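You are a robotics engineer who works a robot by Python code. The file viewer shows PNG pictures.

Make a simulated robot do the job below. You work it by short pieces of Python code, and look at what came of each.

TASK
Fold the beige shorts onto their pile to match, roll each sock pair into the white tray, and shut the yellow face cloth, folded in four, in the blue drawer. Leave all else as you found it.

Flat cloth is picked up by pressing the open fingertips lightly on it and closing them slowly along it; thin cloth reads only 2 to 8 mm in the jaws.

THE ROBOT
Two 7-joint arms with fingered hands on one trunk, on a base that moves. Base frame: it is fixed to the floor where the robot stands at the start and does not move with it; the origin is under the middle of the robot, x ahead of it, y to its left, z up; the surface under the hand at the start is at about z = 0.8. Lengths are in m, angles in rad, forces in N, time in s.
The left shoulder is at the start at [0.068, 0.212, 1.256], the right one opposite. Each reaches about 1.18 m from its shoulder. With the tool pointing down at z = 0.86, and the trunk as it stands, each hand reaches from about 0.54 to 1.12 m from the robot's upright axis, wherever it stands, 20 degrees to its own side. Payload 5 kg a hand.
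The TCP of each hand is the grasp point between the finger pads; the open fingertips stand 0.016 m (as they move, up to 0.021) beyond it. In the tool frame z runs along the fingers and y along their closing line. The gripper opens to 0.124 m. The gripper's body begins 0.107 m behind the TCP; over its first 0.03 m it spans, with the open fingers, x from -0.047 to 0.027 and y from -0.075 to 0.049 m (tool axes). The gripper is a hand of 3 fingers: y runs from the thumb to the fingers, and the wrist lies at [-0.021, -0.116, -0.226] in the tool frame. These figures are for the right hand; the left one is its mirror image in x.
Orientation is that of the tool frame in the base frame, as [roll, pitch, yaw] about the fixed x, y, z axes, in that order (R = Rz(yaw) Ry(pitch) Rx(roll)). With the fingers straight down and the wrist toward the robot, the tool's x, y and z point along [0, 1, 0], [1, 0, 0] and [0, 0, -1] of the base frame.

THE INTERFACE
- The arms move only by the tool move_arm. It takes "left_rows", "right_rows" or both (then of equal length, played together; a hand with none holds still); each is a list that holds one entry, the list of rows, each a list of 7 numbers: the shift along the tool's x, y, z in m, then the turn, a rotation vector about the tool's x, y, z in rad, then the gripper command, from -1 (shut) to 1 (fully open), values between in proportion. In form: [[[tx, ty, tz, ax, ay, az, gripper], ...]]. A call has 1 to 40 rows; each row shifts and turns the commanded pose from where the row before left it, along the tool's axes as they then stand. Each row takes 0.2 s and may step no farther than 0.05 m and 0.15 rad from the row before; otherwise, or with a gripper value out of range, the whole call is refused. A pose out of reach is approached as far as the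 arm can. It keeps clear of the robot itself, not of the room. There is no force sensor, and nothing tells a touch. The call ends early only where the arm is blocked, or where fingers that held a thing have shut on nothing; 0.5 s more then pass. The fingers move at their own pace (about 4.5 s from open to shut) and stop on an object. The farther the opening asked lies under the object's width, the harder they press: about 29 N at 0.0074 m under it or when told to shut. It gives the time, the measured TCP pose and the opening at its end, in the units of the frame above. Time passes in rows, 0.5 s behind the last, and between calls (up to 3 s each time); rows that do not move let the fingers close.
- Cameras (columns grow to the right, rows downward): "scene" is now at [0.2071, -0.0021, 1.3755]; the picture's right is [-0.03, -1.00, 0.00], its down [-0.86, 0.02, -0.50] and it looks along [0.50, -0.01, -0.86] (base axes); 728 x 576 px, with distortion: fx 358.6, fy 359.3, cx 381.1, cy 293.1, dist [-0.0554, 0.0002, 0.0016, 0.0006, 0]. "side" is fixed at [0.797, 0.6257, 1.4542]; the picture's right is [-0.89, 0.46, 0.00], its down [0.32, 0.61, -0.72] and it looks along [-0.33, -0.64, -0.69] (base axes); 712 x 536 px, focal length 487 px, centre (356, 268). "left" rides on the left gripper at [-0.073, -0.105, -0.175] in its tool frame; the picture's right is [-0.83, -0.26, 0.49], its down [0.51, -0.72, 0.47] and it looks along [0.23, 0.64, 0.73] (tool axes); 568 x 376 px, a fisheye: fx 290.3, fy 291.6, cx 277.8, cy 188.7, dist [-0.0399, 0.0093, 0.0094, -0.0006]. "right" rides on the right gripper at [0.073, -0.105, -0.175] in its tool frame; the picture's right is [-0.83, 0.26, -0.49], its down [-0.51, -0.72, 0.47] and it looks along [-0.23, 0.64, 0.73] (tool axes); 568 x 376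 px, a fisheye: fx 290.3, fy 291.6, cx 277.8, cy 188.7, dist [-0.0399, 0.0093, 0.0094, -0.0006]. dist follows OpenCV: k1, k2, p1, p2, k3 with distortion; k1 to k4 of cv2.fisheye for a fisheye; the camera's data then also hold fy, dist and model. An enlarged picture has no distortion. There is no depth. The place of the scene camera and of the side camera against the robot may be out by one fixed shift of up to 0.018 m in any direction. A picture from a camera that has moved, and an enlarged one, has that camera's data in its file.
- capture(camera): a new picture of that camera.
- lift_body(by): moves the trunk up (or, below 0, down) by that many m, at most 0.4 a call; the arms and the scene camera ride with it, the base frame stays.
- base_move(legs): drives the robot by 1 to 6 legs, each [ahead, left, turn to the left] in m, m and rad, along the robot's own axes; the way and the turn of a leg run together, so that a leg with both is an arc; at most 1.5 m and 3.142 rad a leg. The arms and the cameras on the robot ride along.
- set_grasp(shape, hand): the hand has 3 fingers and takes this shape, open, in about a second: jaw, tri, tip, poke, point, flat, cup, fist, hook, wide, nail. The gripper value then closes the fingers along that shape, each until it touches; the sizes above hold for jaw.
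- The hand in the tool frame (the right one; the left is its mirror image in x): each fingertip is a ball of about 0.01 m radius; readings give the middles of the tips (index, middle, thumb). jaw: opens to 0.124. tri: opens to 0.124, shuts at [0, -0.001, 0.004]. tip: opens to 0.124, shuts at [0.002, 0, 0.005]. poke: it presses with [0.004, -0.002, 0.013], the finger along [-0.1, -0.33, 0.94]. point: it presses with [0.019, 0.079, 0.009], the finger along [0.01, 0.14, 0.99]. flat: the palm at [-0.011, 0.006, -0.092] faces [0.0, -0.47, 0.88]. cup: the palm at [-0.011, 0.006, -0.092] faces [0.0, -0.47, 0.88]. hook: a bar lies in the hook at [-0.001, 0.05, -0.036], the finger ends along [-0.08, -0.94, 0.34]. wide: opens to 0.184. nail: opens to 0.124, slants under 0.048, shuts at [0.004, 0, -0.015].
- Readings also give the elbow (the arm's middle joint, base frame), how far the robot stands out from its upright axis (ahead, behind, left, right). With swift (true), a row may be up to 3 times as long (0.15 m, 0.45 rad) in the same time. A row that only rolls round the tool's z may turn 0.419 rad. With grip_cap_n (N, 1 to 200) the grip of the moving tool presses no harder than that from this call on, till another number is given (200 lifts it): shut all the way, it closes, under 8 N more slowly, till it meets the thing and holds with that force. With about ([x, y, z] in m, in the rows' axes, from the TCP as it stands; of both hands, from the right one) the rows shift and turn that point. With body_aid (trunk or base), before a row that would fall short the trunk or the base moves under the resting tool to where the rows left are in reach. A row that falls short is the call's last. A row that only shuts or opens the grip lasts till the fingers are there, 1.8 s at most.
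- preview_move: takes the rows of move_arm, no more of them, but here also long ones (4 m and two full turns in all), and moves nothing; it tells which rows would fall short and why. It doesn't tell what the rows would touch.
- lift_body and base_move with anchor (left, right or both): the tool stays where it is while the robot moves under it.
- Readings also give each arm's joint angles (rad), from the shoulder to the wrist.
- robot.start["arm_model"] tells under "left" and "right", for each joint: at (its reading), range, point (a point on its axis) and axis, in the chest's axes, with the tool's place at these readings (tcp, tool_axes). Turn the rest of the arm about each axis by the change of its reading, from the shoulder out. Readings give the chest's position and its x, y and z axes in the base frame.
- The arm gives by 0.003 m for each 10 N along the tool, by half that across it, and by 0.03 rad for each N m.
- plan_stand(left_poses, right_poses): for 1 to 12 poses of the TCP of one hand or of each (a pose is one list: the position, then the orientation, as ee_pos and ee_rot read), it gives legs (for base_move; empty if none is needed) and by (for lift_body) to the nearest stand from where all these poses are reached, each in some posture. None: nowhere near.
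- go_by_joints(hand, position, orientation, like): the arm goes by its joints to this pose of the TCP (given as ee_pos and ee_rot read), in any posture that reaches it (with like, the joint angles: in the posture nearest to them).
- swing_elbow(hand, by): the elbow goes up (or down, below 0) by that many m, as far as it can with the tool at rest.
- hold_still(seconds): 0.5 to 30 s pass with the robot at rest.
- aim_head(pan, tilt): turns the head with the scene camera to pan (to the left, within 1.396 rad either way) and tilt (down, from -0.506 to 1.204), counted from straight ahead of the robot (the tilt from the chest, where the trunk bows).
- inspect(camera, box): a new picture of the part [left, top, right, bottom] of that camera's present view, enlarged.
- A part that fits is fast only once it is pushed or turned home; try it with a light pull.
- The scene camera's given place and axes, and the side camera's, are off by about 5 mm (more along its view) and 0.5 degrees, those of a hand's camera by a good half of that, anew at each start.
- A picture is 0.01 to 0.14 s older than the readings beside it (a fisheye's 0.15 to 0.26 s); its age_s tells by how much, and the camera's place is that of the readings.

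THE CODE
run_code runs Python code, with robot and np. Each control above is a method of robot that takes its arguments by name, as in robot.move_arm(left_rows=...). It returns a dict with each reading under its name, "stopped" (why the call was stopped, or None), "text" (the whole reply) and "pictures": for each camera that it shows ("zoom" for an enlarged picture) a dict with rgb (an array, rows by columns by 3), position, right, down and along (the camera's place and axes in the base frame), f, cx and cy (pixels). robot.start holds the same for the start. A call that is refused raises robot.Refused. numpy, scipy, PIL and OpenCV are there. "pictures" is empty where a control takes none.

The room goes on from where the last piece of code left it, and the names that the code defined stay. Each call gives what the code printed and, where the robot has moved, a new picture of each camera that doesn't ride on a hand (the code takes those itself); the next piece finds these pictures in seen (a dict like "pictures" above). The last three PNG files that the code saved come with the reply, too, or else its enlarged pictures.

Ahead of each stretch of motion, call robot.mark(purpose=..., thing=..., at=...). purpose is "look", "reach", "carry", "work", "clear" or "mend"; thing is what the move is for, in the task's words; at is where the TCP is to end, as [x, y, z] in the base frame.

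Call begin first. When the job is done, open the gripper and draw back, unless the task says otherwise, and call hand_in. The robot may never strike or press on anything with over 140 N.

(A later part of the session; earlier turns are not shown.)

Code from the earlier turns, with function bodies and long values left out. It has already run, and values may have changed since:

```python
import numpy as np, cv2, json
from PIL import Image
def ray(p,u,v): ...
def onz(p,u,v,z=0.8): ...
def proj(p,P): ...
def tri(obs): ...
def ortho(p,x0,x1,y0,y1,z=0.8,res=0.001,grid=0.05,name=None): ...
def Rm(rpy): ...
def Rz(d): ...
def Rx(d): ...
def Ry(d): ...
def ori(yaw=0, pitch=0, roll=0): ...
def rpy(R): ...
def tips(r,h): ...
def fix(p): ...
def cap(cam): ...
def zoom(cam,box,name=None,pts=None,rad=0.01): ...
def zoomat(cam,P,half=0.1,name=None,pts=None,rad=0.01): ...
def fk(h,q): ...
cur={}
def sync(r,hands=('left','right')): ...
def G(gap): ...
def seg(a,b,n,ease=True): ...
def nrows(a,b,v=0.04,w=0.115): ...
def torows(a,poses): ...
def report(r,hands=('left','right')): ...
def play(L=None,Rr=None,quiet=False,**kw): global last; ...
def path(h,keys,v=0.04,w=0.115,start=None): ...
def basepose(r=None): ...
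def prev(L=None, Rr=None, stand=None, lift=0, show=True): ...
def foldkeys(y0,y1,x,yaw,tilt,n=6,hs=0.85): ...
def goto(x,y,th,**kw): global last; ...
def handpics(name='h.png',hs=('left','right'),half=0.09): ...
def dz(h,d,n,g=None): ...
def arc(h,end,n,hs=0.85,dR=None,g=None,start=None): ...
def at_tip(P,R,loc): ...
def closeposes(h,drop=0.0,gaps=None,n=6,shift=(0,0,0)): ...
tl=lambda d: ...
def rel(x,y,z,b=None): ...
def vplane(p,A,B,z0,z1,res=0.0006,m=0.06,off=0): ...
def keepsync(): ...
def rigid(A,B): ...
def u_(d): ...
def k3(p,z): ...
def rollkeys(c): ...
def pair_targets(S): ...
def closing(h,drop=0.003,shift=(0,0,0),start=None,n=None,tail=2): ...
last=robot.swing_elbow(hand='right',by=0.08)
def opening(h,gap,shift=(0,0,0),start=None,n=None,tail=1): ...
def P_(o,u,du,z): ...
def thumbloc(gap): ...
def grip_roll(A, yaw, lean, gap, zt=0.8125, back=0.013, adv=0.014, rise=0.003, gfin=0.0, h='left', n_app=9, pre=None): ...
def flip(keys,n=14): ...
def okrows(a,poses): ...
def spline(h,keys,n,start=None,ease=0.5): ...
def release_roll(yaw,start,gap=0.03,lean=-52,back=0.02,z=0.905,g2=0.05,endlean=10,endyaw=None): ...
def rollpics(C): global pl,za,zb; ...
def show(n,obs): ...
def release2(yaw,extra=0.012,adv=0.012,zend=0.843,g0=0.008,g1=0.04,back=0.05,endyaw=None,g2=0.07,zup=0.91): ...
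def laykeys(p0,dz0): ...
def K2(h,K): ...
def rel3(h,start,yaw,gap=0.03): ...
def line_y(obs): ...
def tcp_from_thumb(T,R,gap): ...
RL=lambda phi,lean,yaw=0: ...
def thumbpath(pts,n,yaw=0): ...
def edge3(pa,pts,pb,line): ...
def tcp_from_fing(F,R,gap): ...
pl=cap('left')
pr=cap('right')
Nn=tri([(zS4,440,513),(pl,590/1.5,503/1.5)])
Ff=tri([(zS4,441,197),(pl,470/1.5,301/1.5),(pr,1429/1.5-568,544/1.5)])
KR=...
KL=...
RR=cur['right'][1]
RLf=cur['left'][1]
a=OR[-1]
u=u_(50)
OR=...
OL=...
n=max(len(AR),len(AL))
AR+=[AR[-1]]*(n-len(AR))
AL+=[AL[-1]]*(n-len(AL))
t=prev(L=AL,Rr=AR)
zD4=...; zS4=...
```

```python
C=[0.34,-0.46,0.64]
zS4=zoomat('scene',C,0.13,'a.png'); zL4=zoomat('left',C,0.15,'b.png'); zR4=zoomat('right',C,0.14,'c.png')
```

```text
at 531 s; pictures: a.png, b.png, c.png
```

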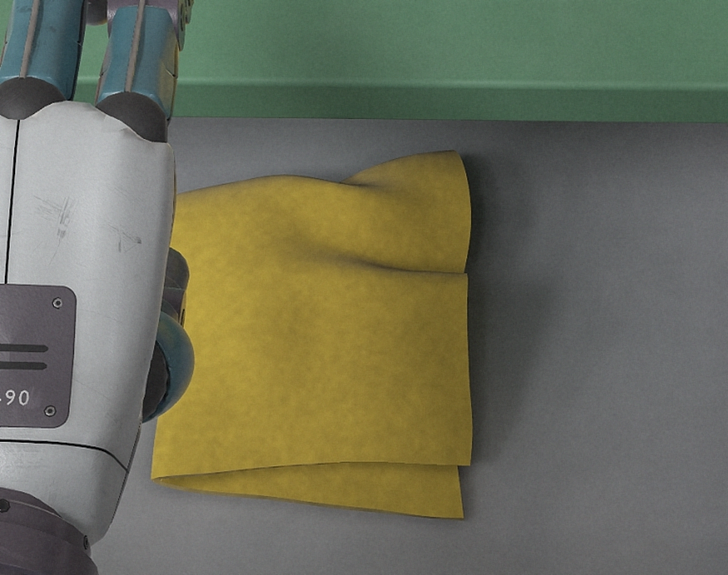

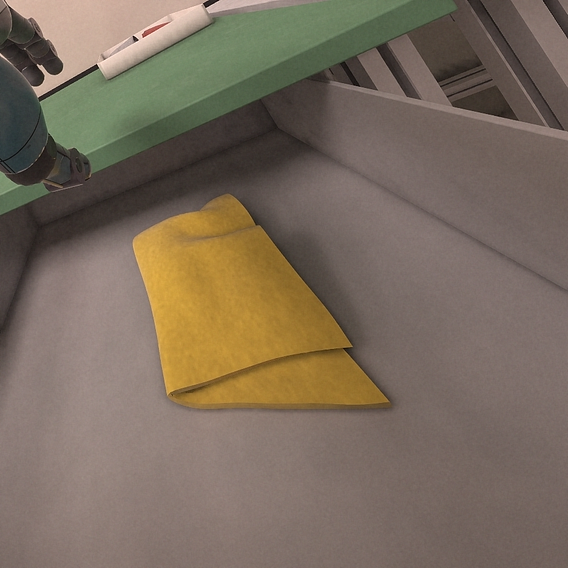

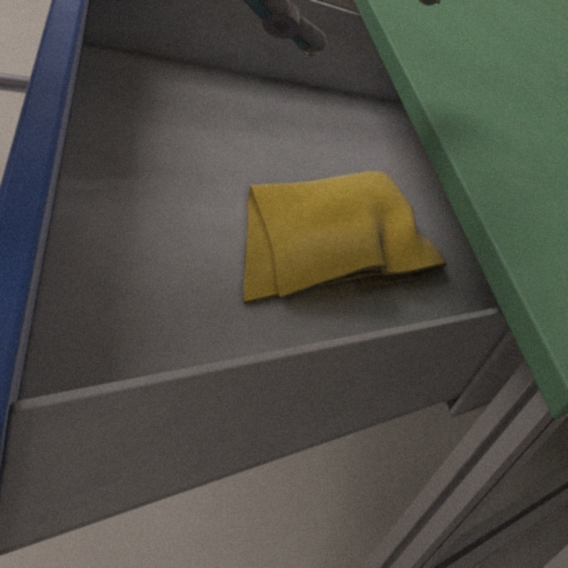

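```python
for n_,o in dict(top=[(zS4,471,465),(zL4,351,347),(zR4,280,296)],low=[(zS4,464,518),(zL4,390,403),(zR4,245,302)],tube=[(zS4,152,478),(zL4,168,393),(zR4,251,186)],
                 fold=[(zS4,458,152),(zL4,228,195),(zR4,445,264)],pleat=[(zS4,467,273),(zL4,258,226),(zR4,383,267)]).items(): print(n_,tri(o))
print('back wall',onz(zL4,275,128,0.624),onz(zL4,38,228,0.624))
zR5=zoomat('right',[0.35,-0.52,0.635],0.065,'a.png'); zL5=zoomat('left',[0.36,-0.49,0.64],0.07,'b.png')
ortho(zS4,0.19,0.45,-0.58,-0.33,0.632,0.0004,0.02,'c.png');
```

```text
top (array([ 0.2564, -0.5065,  0.6322]), [0.002786572360241413, 0.0016289904235089892, 0.002522644518082193])
low (array([ 0.2335, -0.5046,  0.6274]), [0.0024552962803957835, 0.0010946837850096503, 0.0025376533871146485])
tube (array([ 0.2461, -0.3703,  0.6394]), [0.0024815941492459673, 0.0004647247538048549, 0.0028450744800384473])
fold (array([ 0.4096, -0.498 ,  0.6418]), [0.0032323101349298012, 0.0010740645344394382, 0.002280526420033595])
pleat (array([ 0.3371, -0.5038,  0.6567]), [0.003982873435031445, 0.0014658064475058781, 0.004119566488231024])
back wall [ 0.5296 -0.6277  0.624 ] [ 0.5258 -0.1344  0.624 ]
at 531 s; pictures: a.png, b.png, c.png
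```

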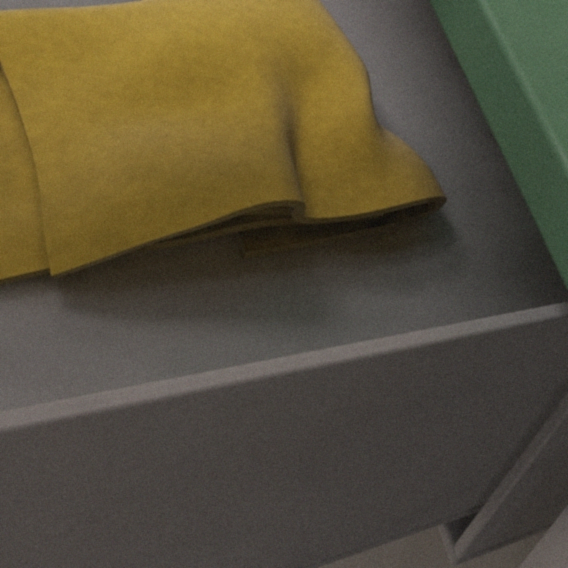

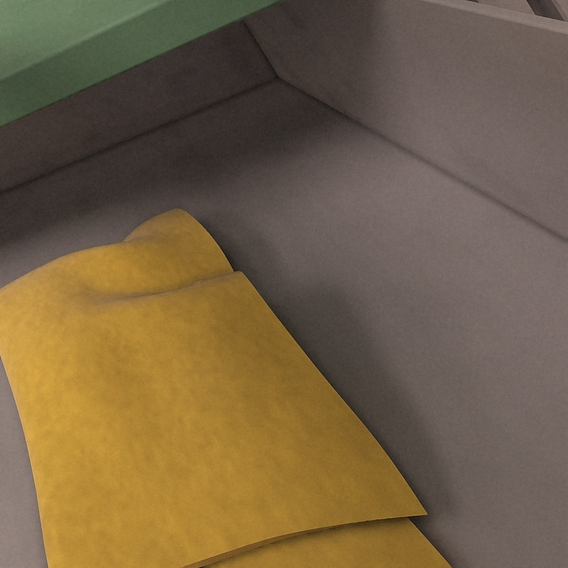

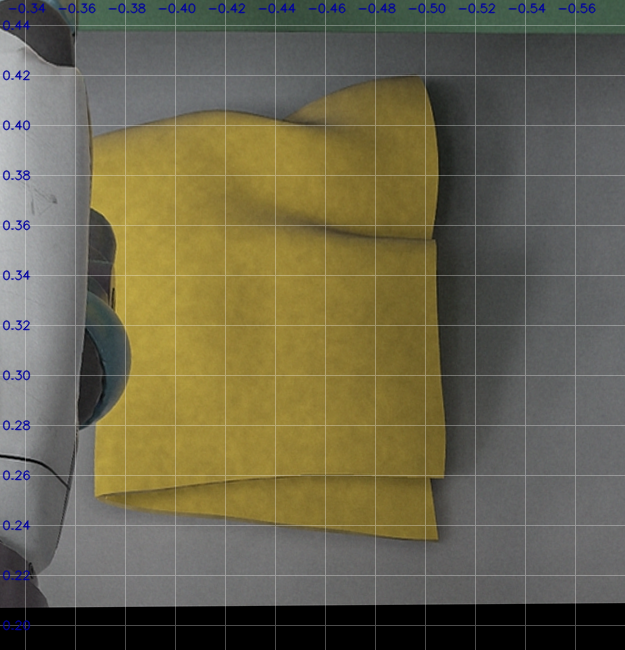

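```python
print('tuck end',onz(zR5,240,254,0.625))
for lean in (0,-15,20):
    for y in (-0.385,-0.30):
        print(lean,y,prev(L=[(np.array([0.125,y,0.82]),ori(0,lean),G(0.05)),(np.array([0.115,y,0.748]),ori(0,lean)),(np.array([0.03,y,0.748]),ori(0,lean))],show=False)[:300])
print('pinch',prev(L=[(np.array([0.2,-0.44,0.80]),ori(0,5)),(np.array([0.195,-0.445,0.64]),ori(0,6)),(np.array([0.28,-0.445,0.74]),ori(0,15)),(np.array([0.29,-0.445,0.66]),ori(0,15))],show=False)[:400])
print('handle',prev(L=[(np.array([0.12,-0.33,0.87]),ori(0,40)),(np.array([0.06,-0.34,0.78]),ori(-10,40)),(np.array([0.08,-0.35,0.675]),ori(0,40)),(np.array([0.01,-0.35,0.675]),ori(0,40))],show=False)[:400])
```

```text
tuck end [ 0.321  -0.5031  0.625 ]
0 -0.385 every row is in reach
0 -0.3 every row is in reach
-15 -0.385 every row is in reach
-15 -0.3 every row is in reach
20 -0.385 every row is in reach
20 -0.3 every row is in reach
pinch every row is in reach
handle left hand would fall short: row 4 (row 4: the arm would meet the robot's body; short by 0.009 m and 0.0 rad; the last pose is in reach with the trunk moved by -0.05 m; with body_aid the robot looks for a place from which the rows are in reach)
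at 531 s; pictures: scene, side
```

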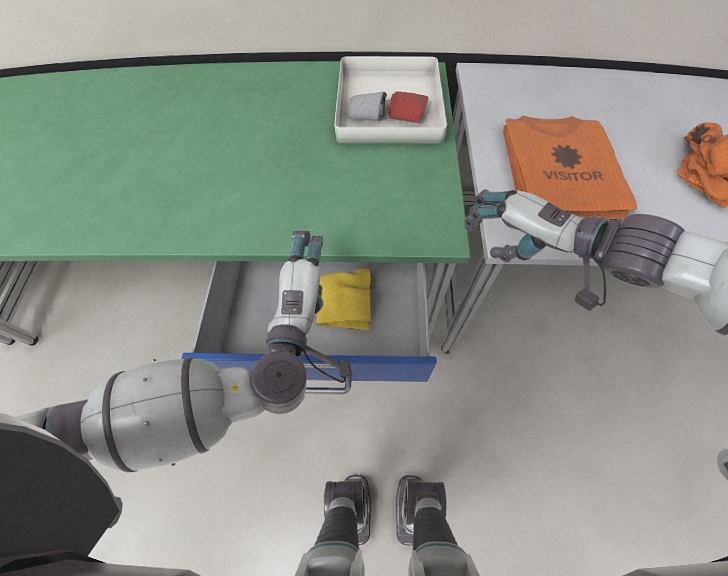

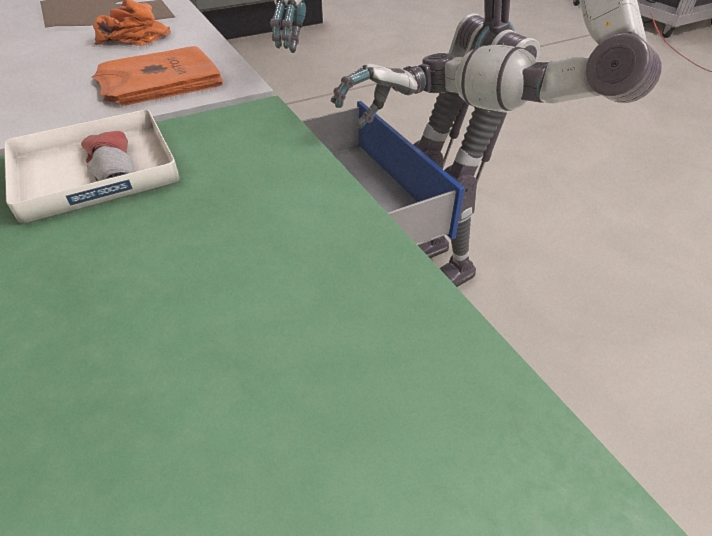

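```python
sc=cap('scene'); sd=cap('side')
print('knees',tri([(sc,333,560),(sd,478,130)]),tri([(sc,437,560),(sd,437,125)]))
R5=ori(0,5); yP=-0.40
A=spline('left',[(np.array([0.19,yP,0.865]),ori(0,27),G(0.065)),(np.array([0.128,yP,0.81]),R5,G(0.052)),(np.array([0.121,yP,0.756]),R5,G(0.052)),(np.array([0.104,yP,0.748]),R5,G(0.052))],16)
A+=[[np.array([0.104-0.006*(i+1),yP,0.748]),R5,G(0.052)] for i in range(5)]
for a in A:
    g=(a[2]+1)/2*0.124; th=a[0]+a[1]@thumbloc(g); fi=a[0]+a[1]@np.array([0,g/2+0.0105,0.005]); print(np.round(th,3),np.round(fi,3),round(g,3))
t=prev(L=A)
```

```text
knees (array([-0.2339, -0.456 ,  0.6762]), [0.012887571635756365, 0.012887571635756481]) (array([-0.2405, -0.667 ,  0.5931]), [0.021453206327001272, 0.021453206327001213])
[ 0.241 -0.4    0.84 ] [ 0.299 -0.4    0.904] 0.065
[ 0.23  -0.4    0.841] [ 0.29  -0.4    0.902] 0.065
[ 0.216 -0.4    0.841] [ 0.28  -0.4    0.899] 0.065
[ 0.201 -0.4    0.842] [ 0.268 -0.4    0.896] 0.065
[ 0.185 -0.4    0.842] [ 0.256 -0.4    0.891] 0.065
[ 0.17  -0.4    0.842] [ 0.243 -0.4    0.886] 0.065
[ 0.154 -0.4    0.841] [ 0.231 -0.4    0.88 ] 0.065
[ 0.145 -0.4    0.842] [ 0.212 -0.4    0.87 ] 0.052
[ 0.13  -0.4    0.837] [ 0.199 -0.4    0.86 ] 0.052
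[ 0.116 -0.4    0.83 ] [ 0.186 -0.4    0.848] 0.052
[ 0.104 -0.4    0.82 ] [ 0.176 -0.4    0.833] 0.052
[ 0.095 -0.4    0.809] [ 0.168 -0.4    0.817] 0.052
[ 0.09  -0.4    0.793] [ 0.163 -0.4    0.799] 0.052
[ 0.088 -0.4    0.765] [ 0.161 -0.4    0.77 ] 0.052
[ 0.084 -0.4    0.747] [ 0.157 -0.4    0.753] 0.052
[ 0.068 -0.4    0.74 ] [ 0.141 -0.4    0.746] 0.052
[ 0.062 -0.4    0.74 ] [ 0.135 -0.4    0.746] 0.052
[ 0.056 -0.4    0.74 ] [ 0.129 -0.4    0.746] 0.052
[ 0.05 -0.4   0.74] [ 0.123 -0.4    0.746] 0.052
[ 0.044 -0.4    0.74 ] [ 0.117 -0.4    0.746] 0.052
[ 0.038 -0.4    0.74 ] [ 0.111 -0.4    0.746] 0.052
every row is in reach
at 531 s; pictures: scene, side
```

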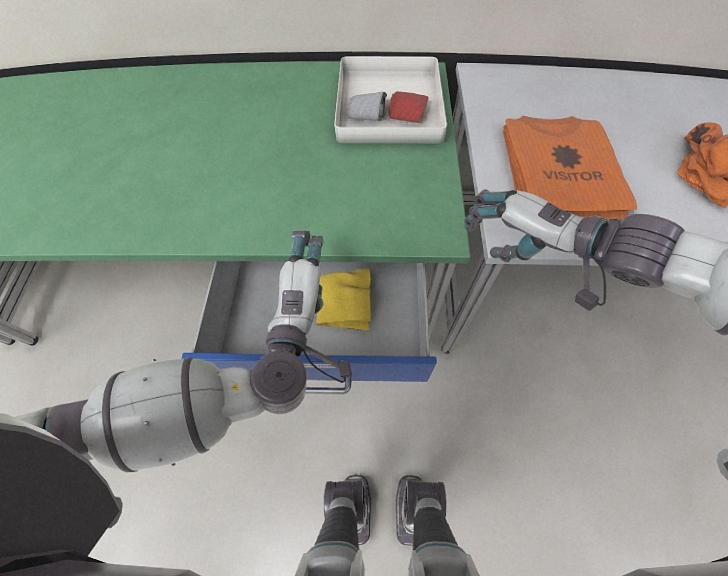

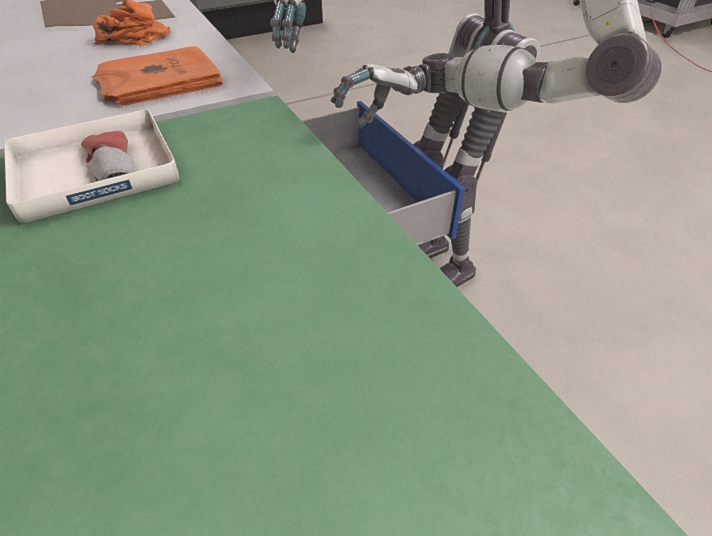

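```python
A=A[:15]+[[np.array([0.111,yP,0.749]),R5,G(0.052)]]+A[15:]
robot.mark(purpose='mend',thing='blue drawer',at=[0.044,yP,0.748])
r=play(L=A); print(tips(last,'left'))
e=np.array(r['left_ee_pos'])-cur['left'][0]
if r['stopped'] is None and abs(e[0])<0.003 and r['left_finger_gap']<0.056:
    r=play(L=[[np.array([0.074-0.006*(i+1),yP,0.748]),R5,G(0.052)] for i in range(5)]); print(tips(last,'left'))
zR4=zoomat('right',[0.24,-0.45,0.66],0.2,'a.png')
```

```text
t 535.8 stopped None base [-0.2185, -0.5545, 0.007] chest [-0.2209, -0.5496, 1.3703]
left pos [ 0.0747 -0.4012  0.7483] err mm [ 0.7 -1.2  0.3] rot [ 0.    -0.004  0.002] gap 0.0532 tipz [0.7477 0.7462 0.7415] elbow [-0.162, 0.037, 1.0709] q [0.293, 0.97, -1.323, 2.33, -0.428, -1.306, 1.532]
[[ 0.1112 -0.4105  0.7477]
 [ 0.1104 -0.3864  0.7462]
 [ 0.0378 -0.4013  0.7415]]
t 537.1 stopped None base [-0.2185, -0.5545, 0.007] chest [-0.221, -0.5496, 1.3703]
left pos [ 0.0449 -0.4011  0.7485] err mm [ 0.9 -1.1  0.5] rot [ 0.    -0.004  0.002] gap 0.0516 tipz [0.7468 0.7471 0.7417] elbow [-0.1791, 0.04, 1.0717] q [0.239, 0.979, -1.34, 2.353, -0.496, -1.321, 1.553]
[[ 0.0801 -0.4098  0.7468]
 [ 0.0806 -0.3853  0.7471]
 [ 0.008  -0.4012  0.7417]]
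at 537 s; pictures: scene, side, a.png
```

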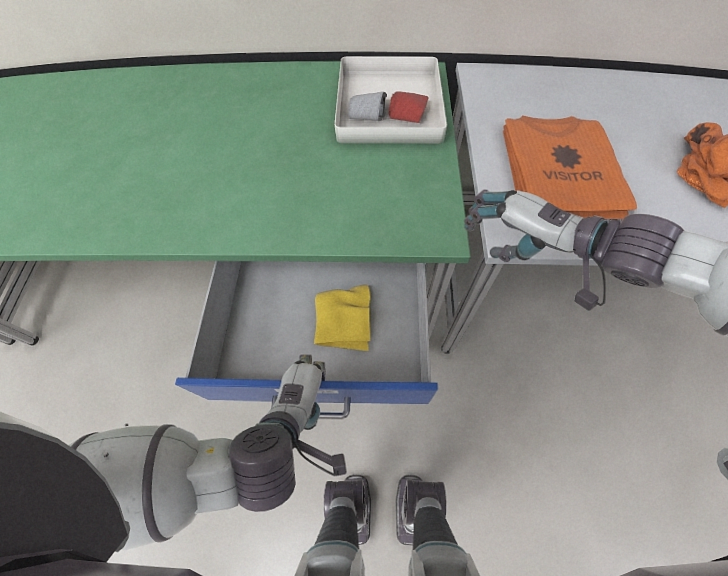

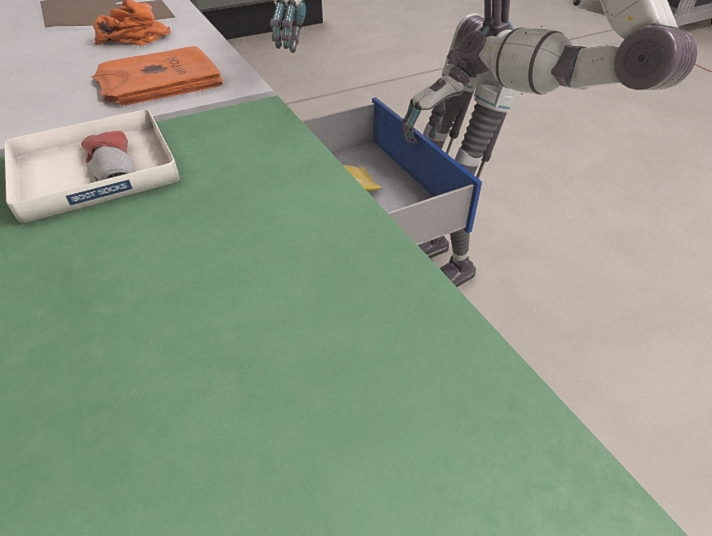

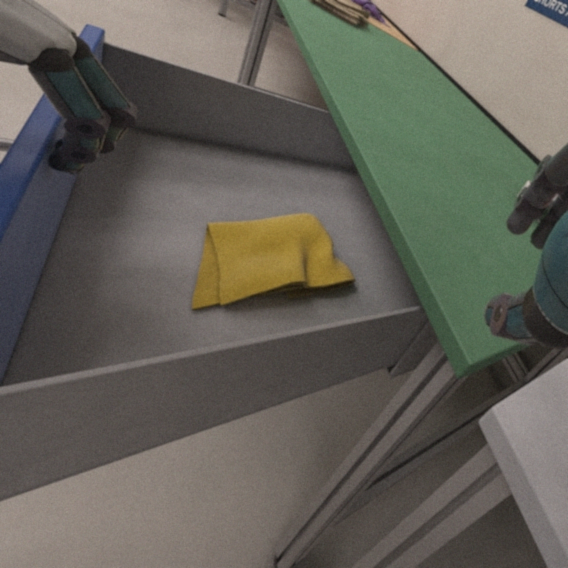

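```python
C=[0.26,-0.44,0.64]
zS4=zoomat('scene',C,0.12,'a.png'); zR4=zoomat('right',C,0.12,'b.png'); zL4=zoomat('left',C,0.14,'c.png')
```

```text
at 537 s; pictures: a.png, b.png, c.png
```

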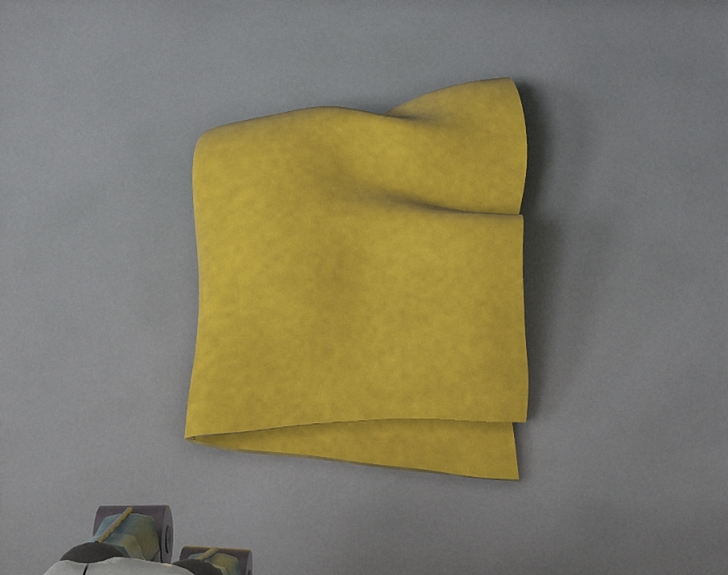

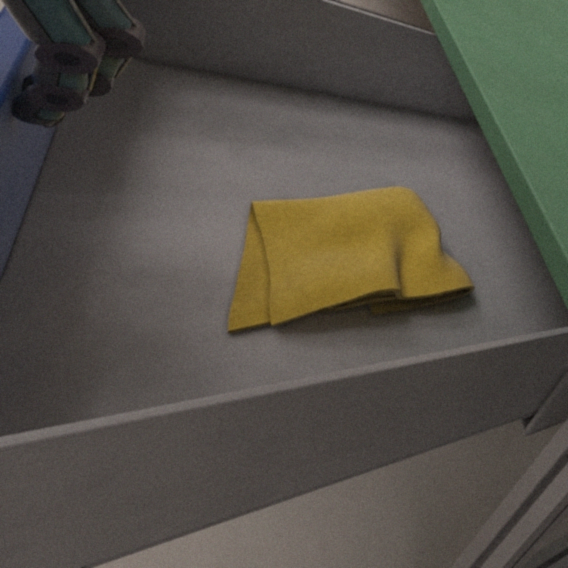

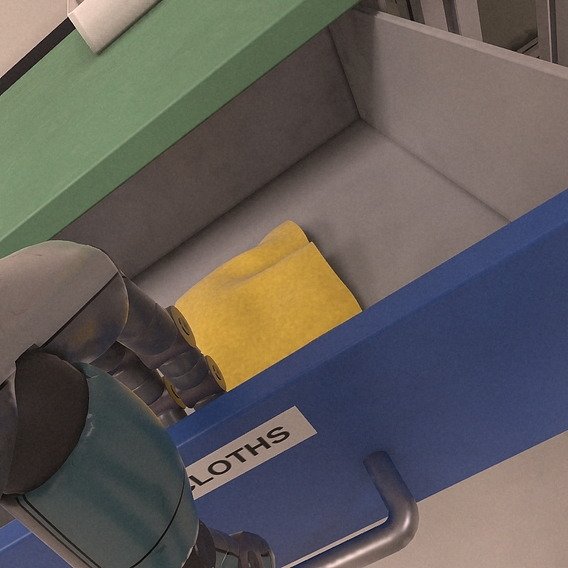

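```python
for n_,o in dict(top=[(zS4,527,421),(zR4,273,324)],low=[(zS4,519,479),(zR4,229,332)],tube=[(zS4,186,437),(zR4,253,203)],fold=[(zS4,512,78),(zR4,472,288),(zL4,291,222)]).items(): print(n_,tri(o))
print('lower edge',[np.round(onz(zS4,u,v,0.626),3) for u,v in[(400,470),(350,463),(300,456)]],'tuck end',onz(zR4,372,316,0.625))
yC=-0.457; R7=ori(0,7); gC=0.062
pC=tcp_from_thumb([0.162,yC,0.637],R7,gC); print(pC)
A=spline('left',[(np.array([0.058,yP,0.765]),R5,G(0.054)),(np.array([0.075,yP-0.005,0.805]),R5,G(0.056)),(np.array([0.16,-0.43,0.812]),R5,G(0.06)),(np.array([0.20,-0.452,0.74]),R7,G(gC)),(pC+[0,0,0.012],R7,G(gC))],19)
A+=[[pC+[0,0,0.005],R7,G(gC)],[pC,R7,G(gC)]]
for a in A:
    g=(a[2]+1)/2*0.124; th=a[0]+a[1]@thumbloc(g); fi=a[0]+a[1]@np.array([0,g/2+0.0105,0.005]); print(np.round(th,3),np.round(fi,3),round(g,3))
t=prev(L=A)
```

```text
top (array([ 0.2008, -0.5085,  0.637 ]), [0.0023858428181513414, 0.0023858428181513054])
low (array([ 0.1781, -0.5057,  0.6302]), [0.0027392705767514355, 0.0027392705767513674])
tube (array([ 0.1914, -0.3706,  0.6399]), [0.0029008717379664806, 0.002900871737966506])
fold (array([ 0.355 , -0.4987,  0.6403]), [0.00499080351715741, 0.0032722659002142555, 0.004069542048142803])
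lower edge [array([ 0.186, -0.456,  0.626]), array([ 0.188, -0.435,  0.626]), array([ 0.191, -0.415,  0.626])] tuck end [ 0.2665 -0.5052  0.625 ]
[ 0.2026 -0.457   0.6465]
[ 0.014 -0.4    0.748] [ 0.089 -0.4    0.754] 0.054
[ 0.02  -0.4    0.758] [ 0.097 -0.4    0.764] 0.056
[ 0.026 -0.401  0.773] [ 0.103 -0.401  0.779] 0.056
[ 0.032 -0.403  0.791] [ 0.108 -0.403  0.797] 0.056
[ 0.039 -0.406  0.798] [ 0.119 -0.406  0.804] 0.06
[ 0.056 -0.411  0.8  ] [ 0.136 -0.411  0.807] 0.06
[ 0.078 -0.417  0.802] [ 0.159 -0.417  0.809] 0.06
[ 0.102 -0.424  0.804] [ 0.183 -0.424  0.81 ] 0.06
[ 0.12  -0.43   0.804] [ 0.201 -0.43   0.811] 0.06
[ 0.132 -0.436  0.797] [ 0.214 -0.436  0.805] 0.062
[ 0.143 -0.442  0.781] [ 0.226 -0.442  0.789] 0.062
[ 0.153 -0.447  0.76 ] [ 0.235 -0.447  0.769] 0.062
[ 0.158 -0.451  0.739] [ 0.241 -0.451  0.749] 0.062
[ 0.16  -0.453  0.722] [ 0.242 -0.453  0.731] 0.062
[ 0.161 -0.455  0.705] [ 0.243 -0.455  0.714] 0.062
[ 0.161 -0.456  0.688] [ 0.244 -0.456  0.698] 0.062
[ 0.162 -0.457  0.673] [ 0.244 -0.457  0.683] 0.062
[ 0.162 -0.457  0.66 ] [ 0.244 -0.457  0.67 ] 0.062
[ 0.162 -0.457  0.649] [ 0.244 -0.457  0.659] 0.062
[ 0.162 -0.457  0.642] [ 0.244 -0.457  0.652] 0.062
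[ 0.162 -0.457  0.637] [ 0.244 -0.457  0.647] 0.062
every row is in reach
at 537 s; pictures: scene, side
```

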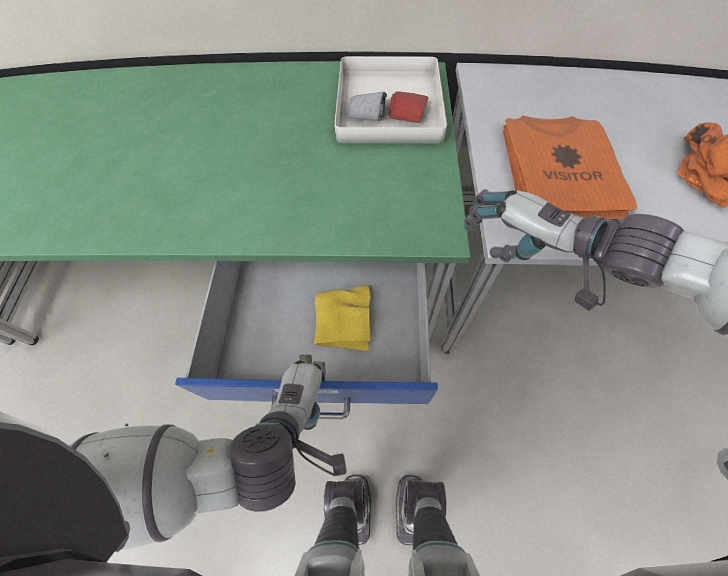

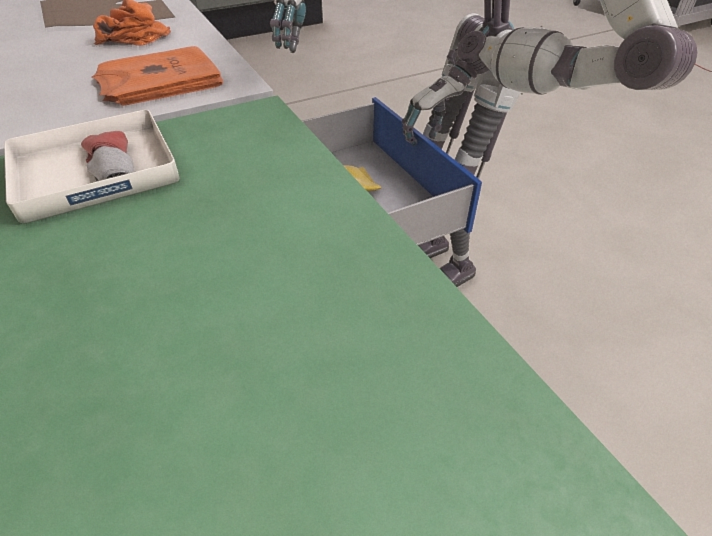

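```python
pC=tcp_from_thumb([0.170,yC,0.637],R7,gC)
A=spline('left',[(np.array([0.058,yP,0.765]),R5,G(0.054)),(np.array([0.075,yP-0.005,0.805]),R5,G(0.056)),(np.array([0.165,-0.43,0.812]),R5,G(0.06)),(np.array([0.207,-0.452,0.74]),R7,G(gC)),(pC+[0,0,0.012],R7,G(gC))],19)
A+=[[pC+[0,0,0.005],R7,G(gC)],[pC,R7,G(gC)]]
robot.mark(purpose='mend',thing='yellow face cloth',at=[float(v) for v in pC])
play(L=A); print(tips(last,'left'))
zR4=zoomat('right',[0.215,-0.46,0.64],0.07,'a.png'); zL4=zoomat('left',[0.21,-0.46,0.635],0.07,'b.png')
```

```text
t 541.8 stopped None base [-0.2185, -0.5545, 0.007] chest [-0.2211, -0.5497, 1.3704]
left pos [ 0.2106 -0.4583  0.6471] err mm [-0.  -1.3  0.6] rot [ 0.002 -0.     0.004] gap 0.0608 tipz [0.647  0.6469 0.6388] elbow [-0.1002, -0.0522, 0.9949] q [0.424, 0.709, -1.269, 1.923, -0.346, -1.14, 1.477]
[[ 0.2515 -0.4675  0.647 ]
 [ 0.2513 -0.4424  0.6469]
 [ 0.1702 -0.4597  0.6388]]
at 542 s; pictures: scene, side, a.png, b.png
```

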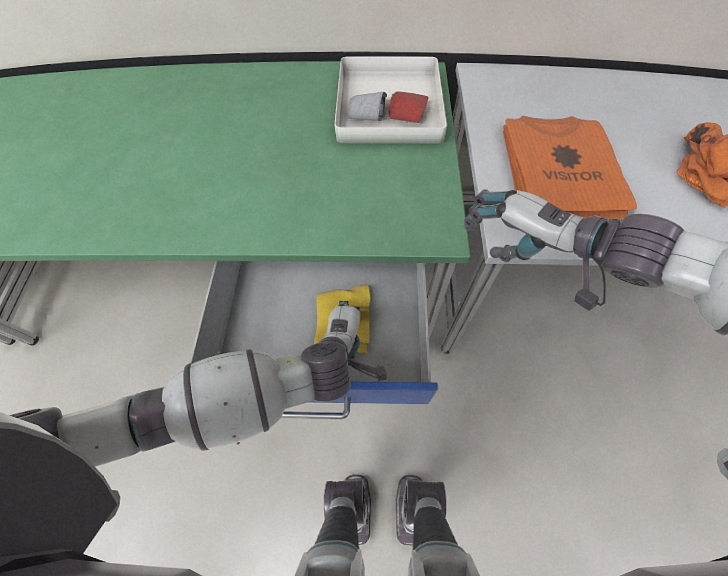

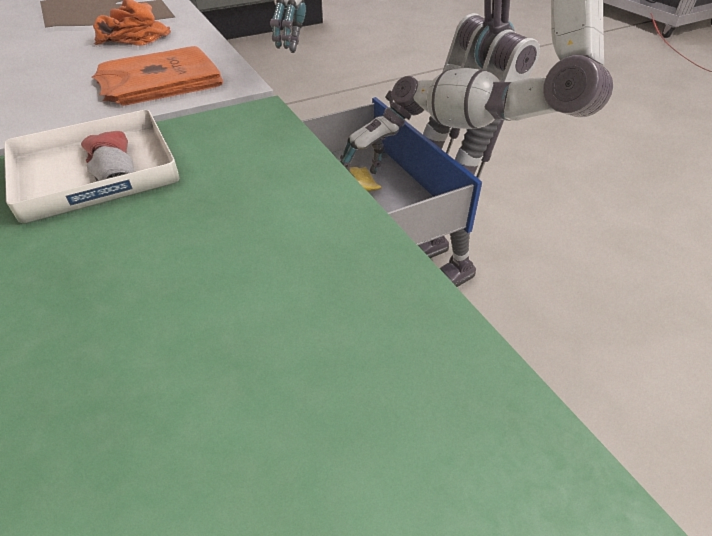

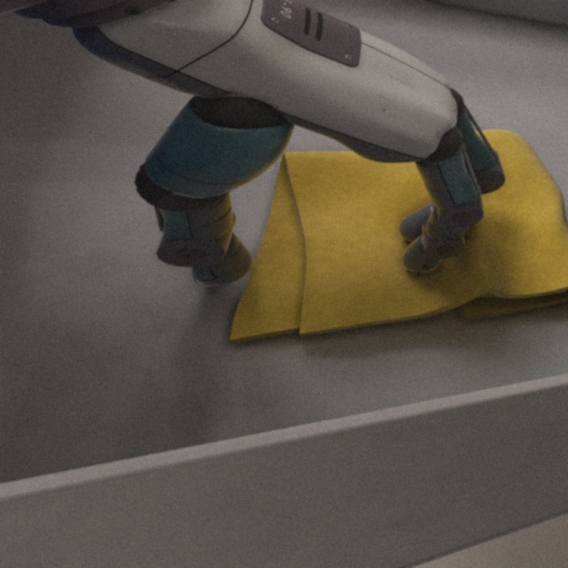

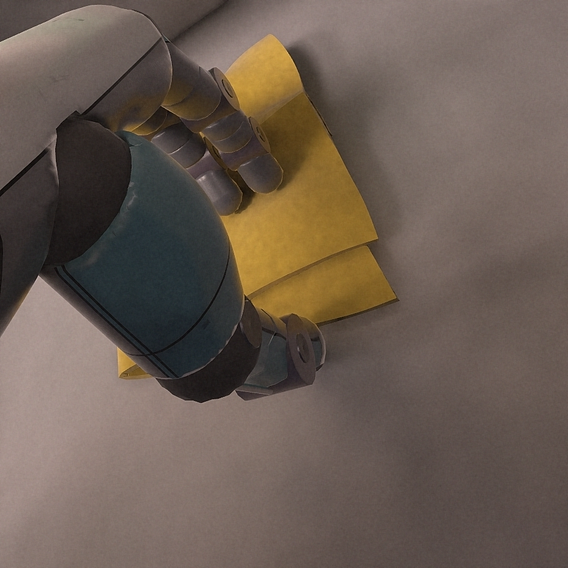

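```python
def onesided(g0,g1,F,zth,n,leanmax=12):
    out=[]
    for i in range(n):
        g=g0+(g1-g0)*(i+1)/n; gl=min(g0,g+0.002); sep=max(gl,0.008)+0.021
        lean=min(leanmax,np.degrees(np.arcsin((F[2]-zth)/sep))); R=ori(0,lean)
        out.append([tcp_from_fing(F,R,max(gl,0.008)),R,G(g if g>0.007 else 0)])
    return out
FC=np.array([0.2525,yC,0.6425])
A=[[pC-[0,0,0.002],R7,G(gC)],[pC-[0,0,0.004],R7,G(gC)]]+onesided(gC,0.030,FC,0.6335,7)
play(L=A); print(tips(last,'left'))
zR4=zoomat('right',[0.23,-0.46,0.645],0.06,'a.png'); zL4=zoomat('left',[0.225,-0.47,0.64],0.06,'b.png')
```

```text
t 544.1 stopped None base [-0.2185, -0.5545, 0.007] chest [-0.2214, -0.5497, 1.3706]
left pos [ 0.2247 -0.458   0.6458] err mm [-0.8 -1.   2.9] rot [-0.    -0.001 -0.001] gap 0.0288 tipz [0.6449 0.645  0.6374] elbow [-0.0981, -0.0551, 0.994] q [0.428, 0.702, -1.271, 1.897, -0.401, -1.115, 1.506]
[[ 0.2504 -0.4668  0.6449]
 [ 0.2502 -0.4431  0.645 ]
 [ 0.1997 -0.4588  0.6374]]
at 544 s; pictures: scene, side, a.png, b.png
```

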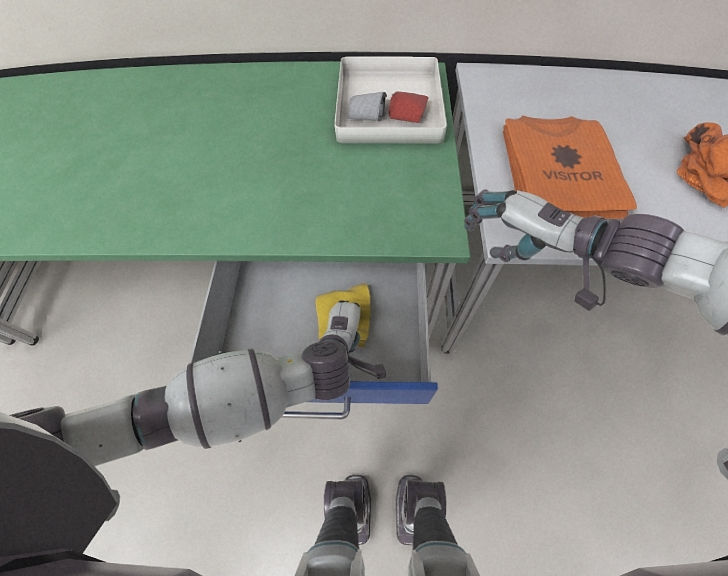

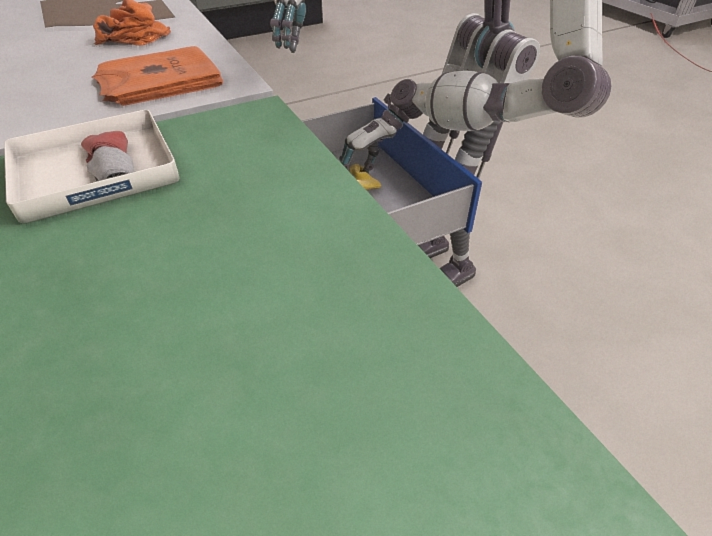

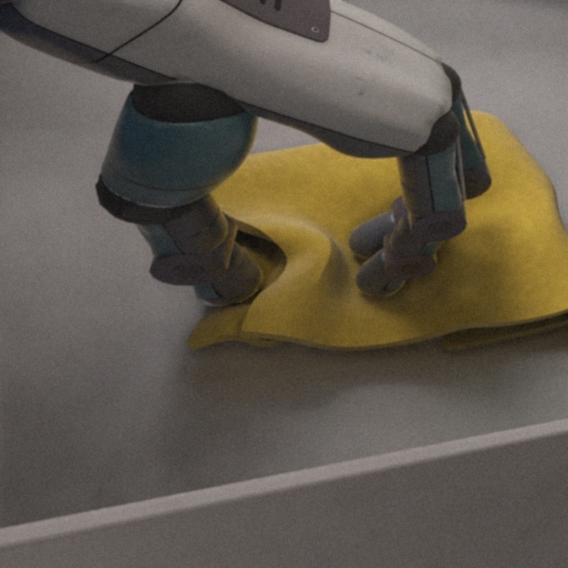

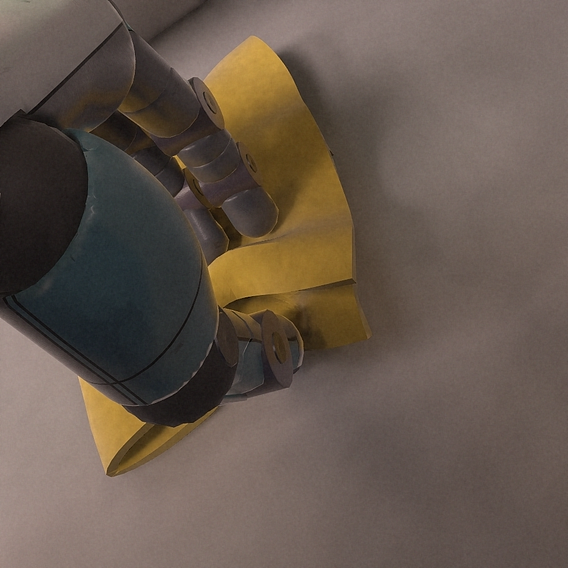

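```python
A=onesided(0.030,0.0,FC,0.6335,6); A+=[A[-1]]*2
play(L=A); print(tips(last,'left'))
p_=cur['left'][0].copy(); R12=cur['left'][1]
zR4=zoomat('right',[0.235,-0.46,0.645],0.06,'a.png'); zL4=zoomat('left',[0.235,-0.47,0.64],0.06,'b.png')
```

```text
t 546.1 stopped None base [-0.2185, -0.5545, 0.007] chest [-0.2212, -0.5495, 1.3705]
left pos [ 0.2374 -0.4574  0.6465] err mm [ 0.1 -0.4  2.1] rot [ 0.    -0.001  0.002] gap 0.0088 tipz [0.6446 0.6456 0.6424] elbow [-0.0982, -0.058, 0.9921] q [0.424, 0.693, -1.262, 1.878, -0.447, -1.098, 1.524]
[[ 0.2496 -0.465   0.6446]
 [ 0.2507 -0.4431  0.6456]
 [ 0.2277 -0.4572  0.6424]]
at 546 s; pictures: scene, side, a.png, b.png
```

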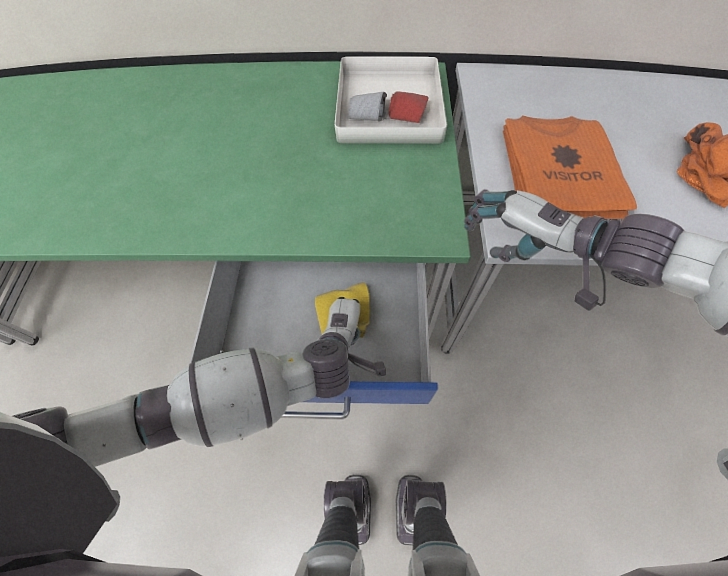

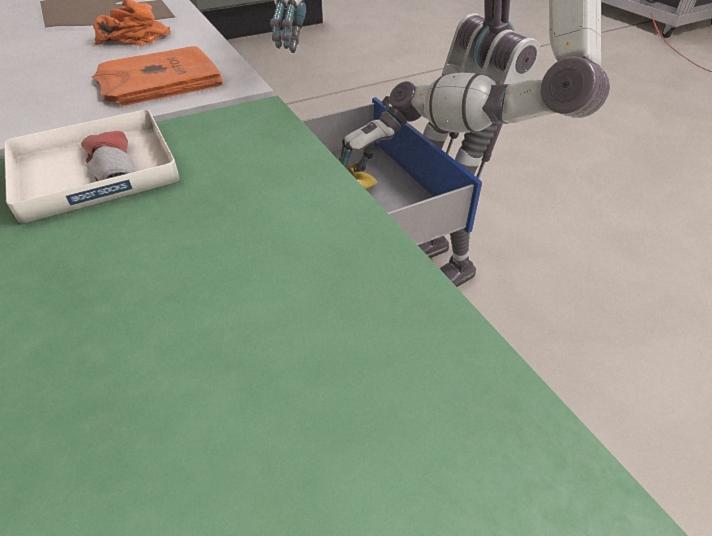

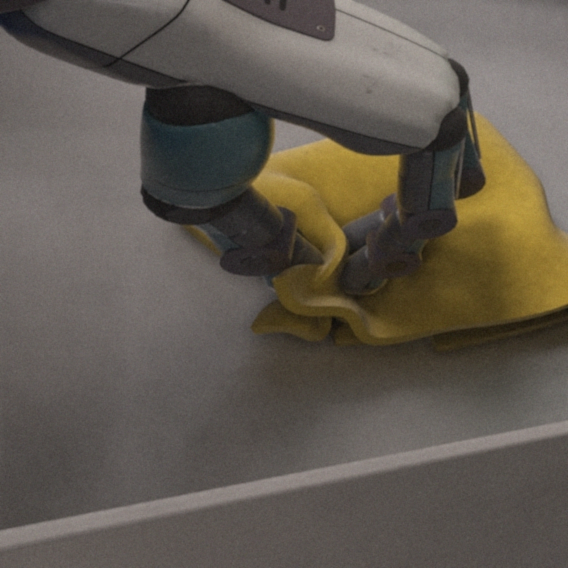

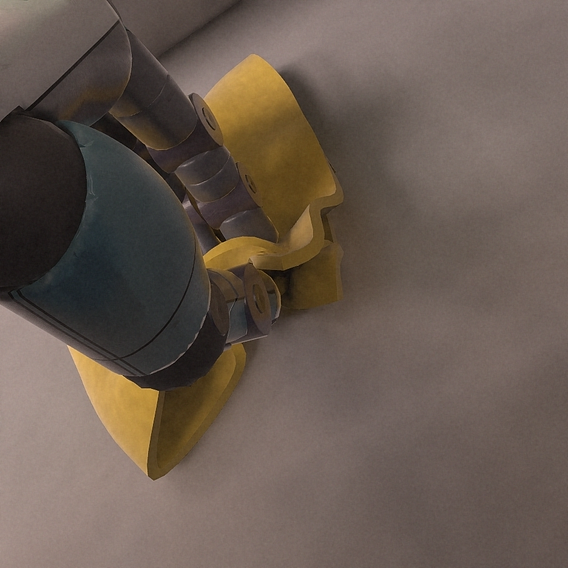

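```python
robot.mark(purpose='work',thing='yellow face cloth',at=[0.275,yC,0.71])
A=spline('left',[(p_+[0.003,0,0.025],ori(0,13),-1),(np.array([0.255,yC,0.703]),ori(0,16),-1),(np.array([0.278,yC,0.712]),ori(0,19),-1)],10)
play(L=A)
zR4=zoomat('right',[0.29,-0.46,0.66],0.10,'a.png'); zL4=zoomat('left',[0.27,-0.46,0.65],0.10,'b.png'); zS4=zoomat('scene',[0.28,-0.45,0.65],0.12,'c.png')
```

```text
t 548.6 stopped None base [-0.2185, -0.5545, 0.007] chest [-0.2199, -0.5496, 1.3697]
left pos [ 0.2773 -0.458   0.7125] err mm [-0.7 -1.   0.5] rot [-0.002  0.     0.001] gap 0.0032 tipz [0.7126 0.7122 0.706 ] elbow [-0.0828, -0.0471, 1.0031] q [0.471, 0.719, -1.246, 1.965, -0.501, -1.145, 1.518]
at 549 s; pictures: scene, side, a.png, b.png, c.png
```

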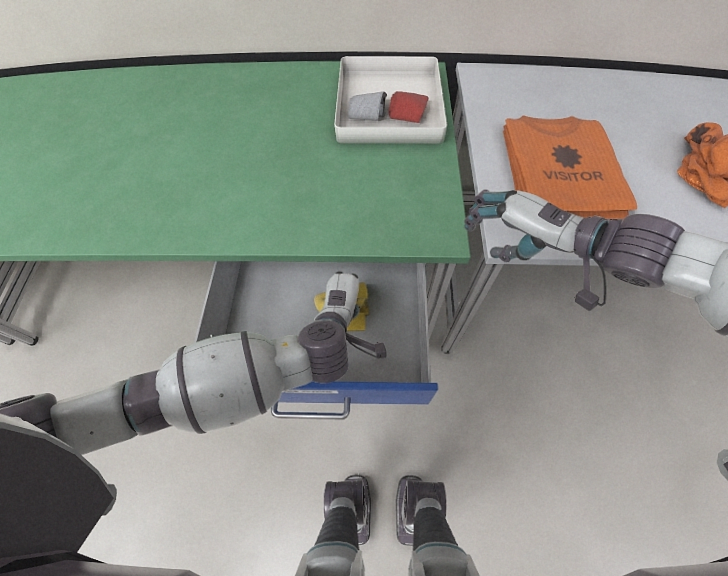

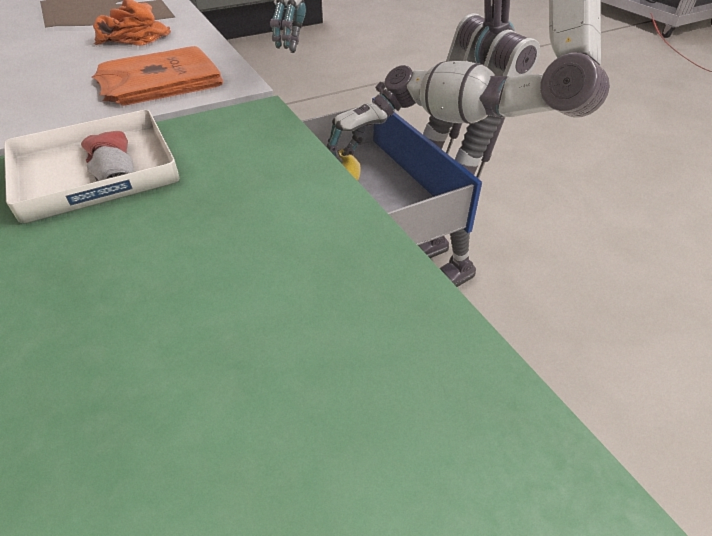

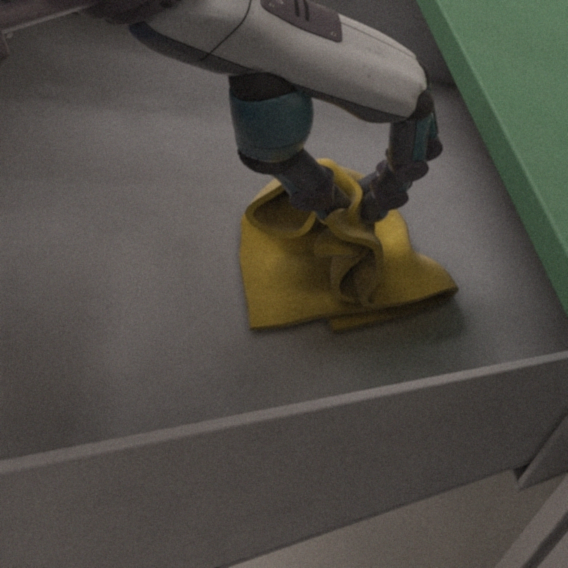

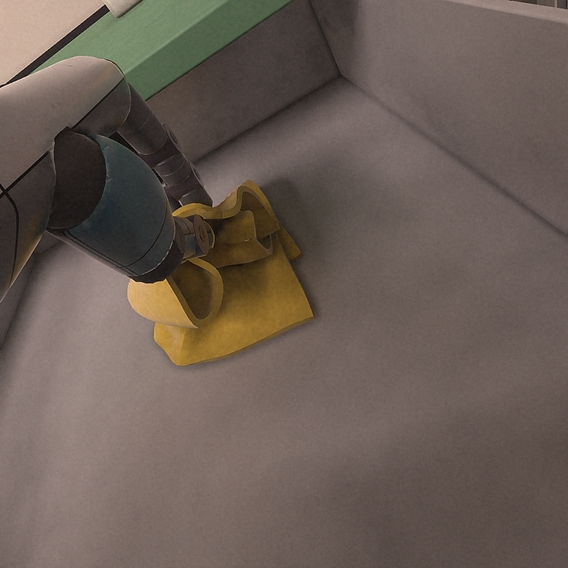

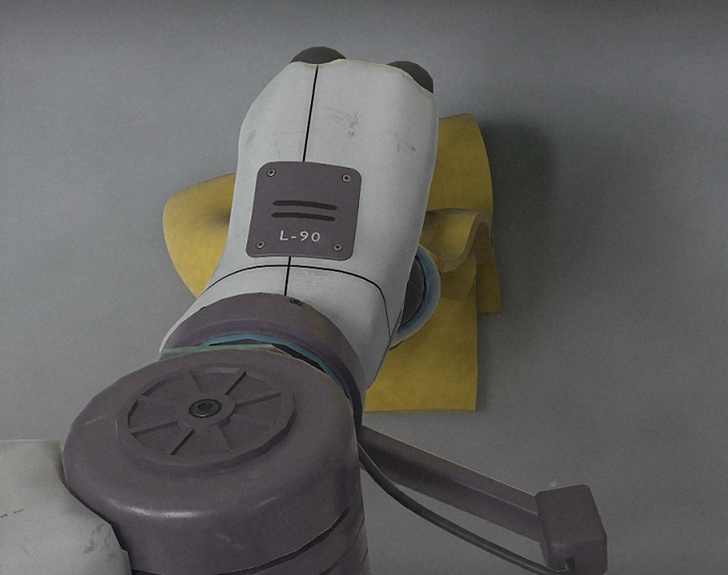

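```python
for n_,o in dict(inner=[(zS4,476,409),(zL4,313,317),(zR4,251,328)],outer=[(zS4,500,312),(zL4,302,254),(zR4,333,331)],fold=[(zS4,472,115),(zL4,250,181),(zR4,457,290)],tube=[(zL4,178,365),(zR4,243,232)]).items(): print(n_,tri(o))
print(onz(zL4,178,365,0.632))
zR5=zoomat('right',[0.29,-0.49,0.66],0.065,'a.png'); zL5=zoomat('left',[0.28,-0.48,0.66],0.055,'b.png')
```

```text
inner (array([ 0.2321, -0.4938,  0.63  ]), [0.0027711719162002648, 0.001287033208396001, 0.0028370526645233383])
outer (array([ 0.2773, -0.5031,  0.628 ]), [0.0022129686628163704, 0.0007234664086654956, 0.0026789828071601455])
fold (array([ 0.3635, -0.4887,  0.643 ]), [0.002926001139298503, 0.000679589610034719, 0.0023283061969580437])
tube (array([ 0.239 , -0.3852,  0.6167]), [0.006390815239105947, 0.006390815239105904])
[ 0.2365 -0.3894  0.632 ]
at 552 s; pictures: a.png, b.png
```

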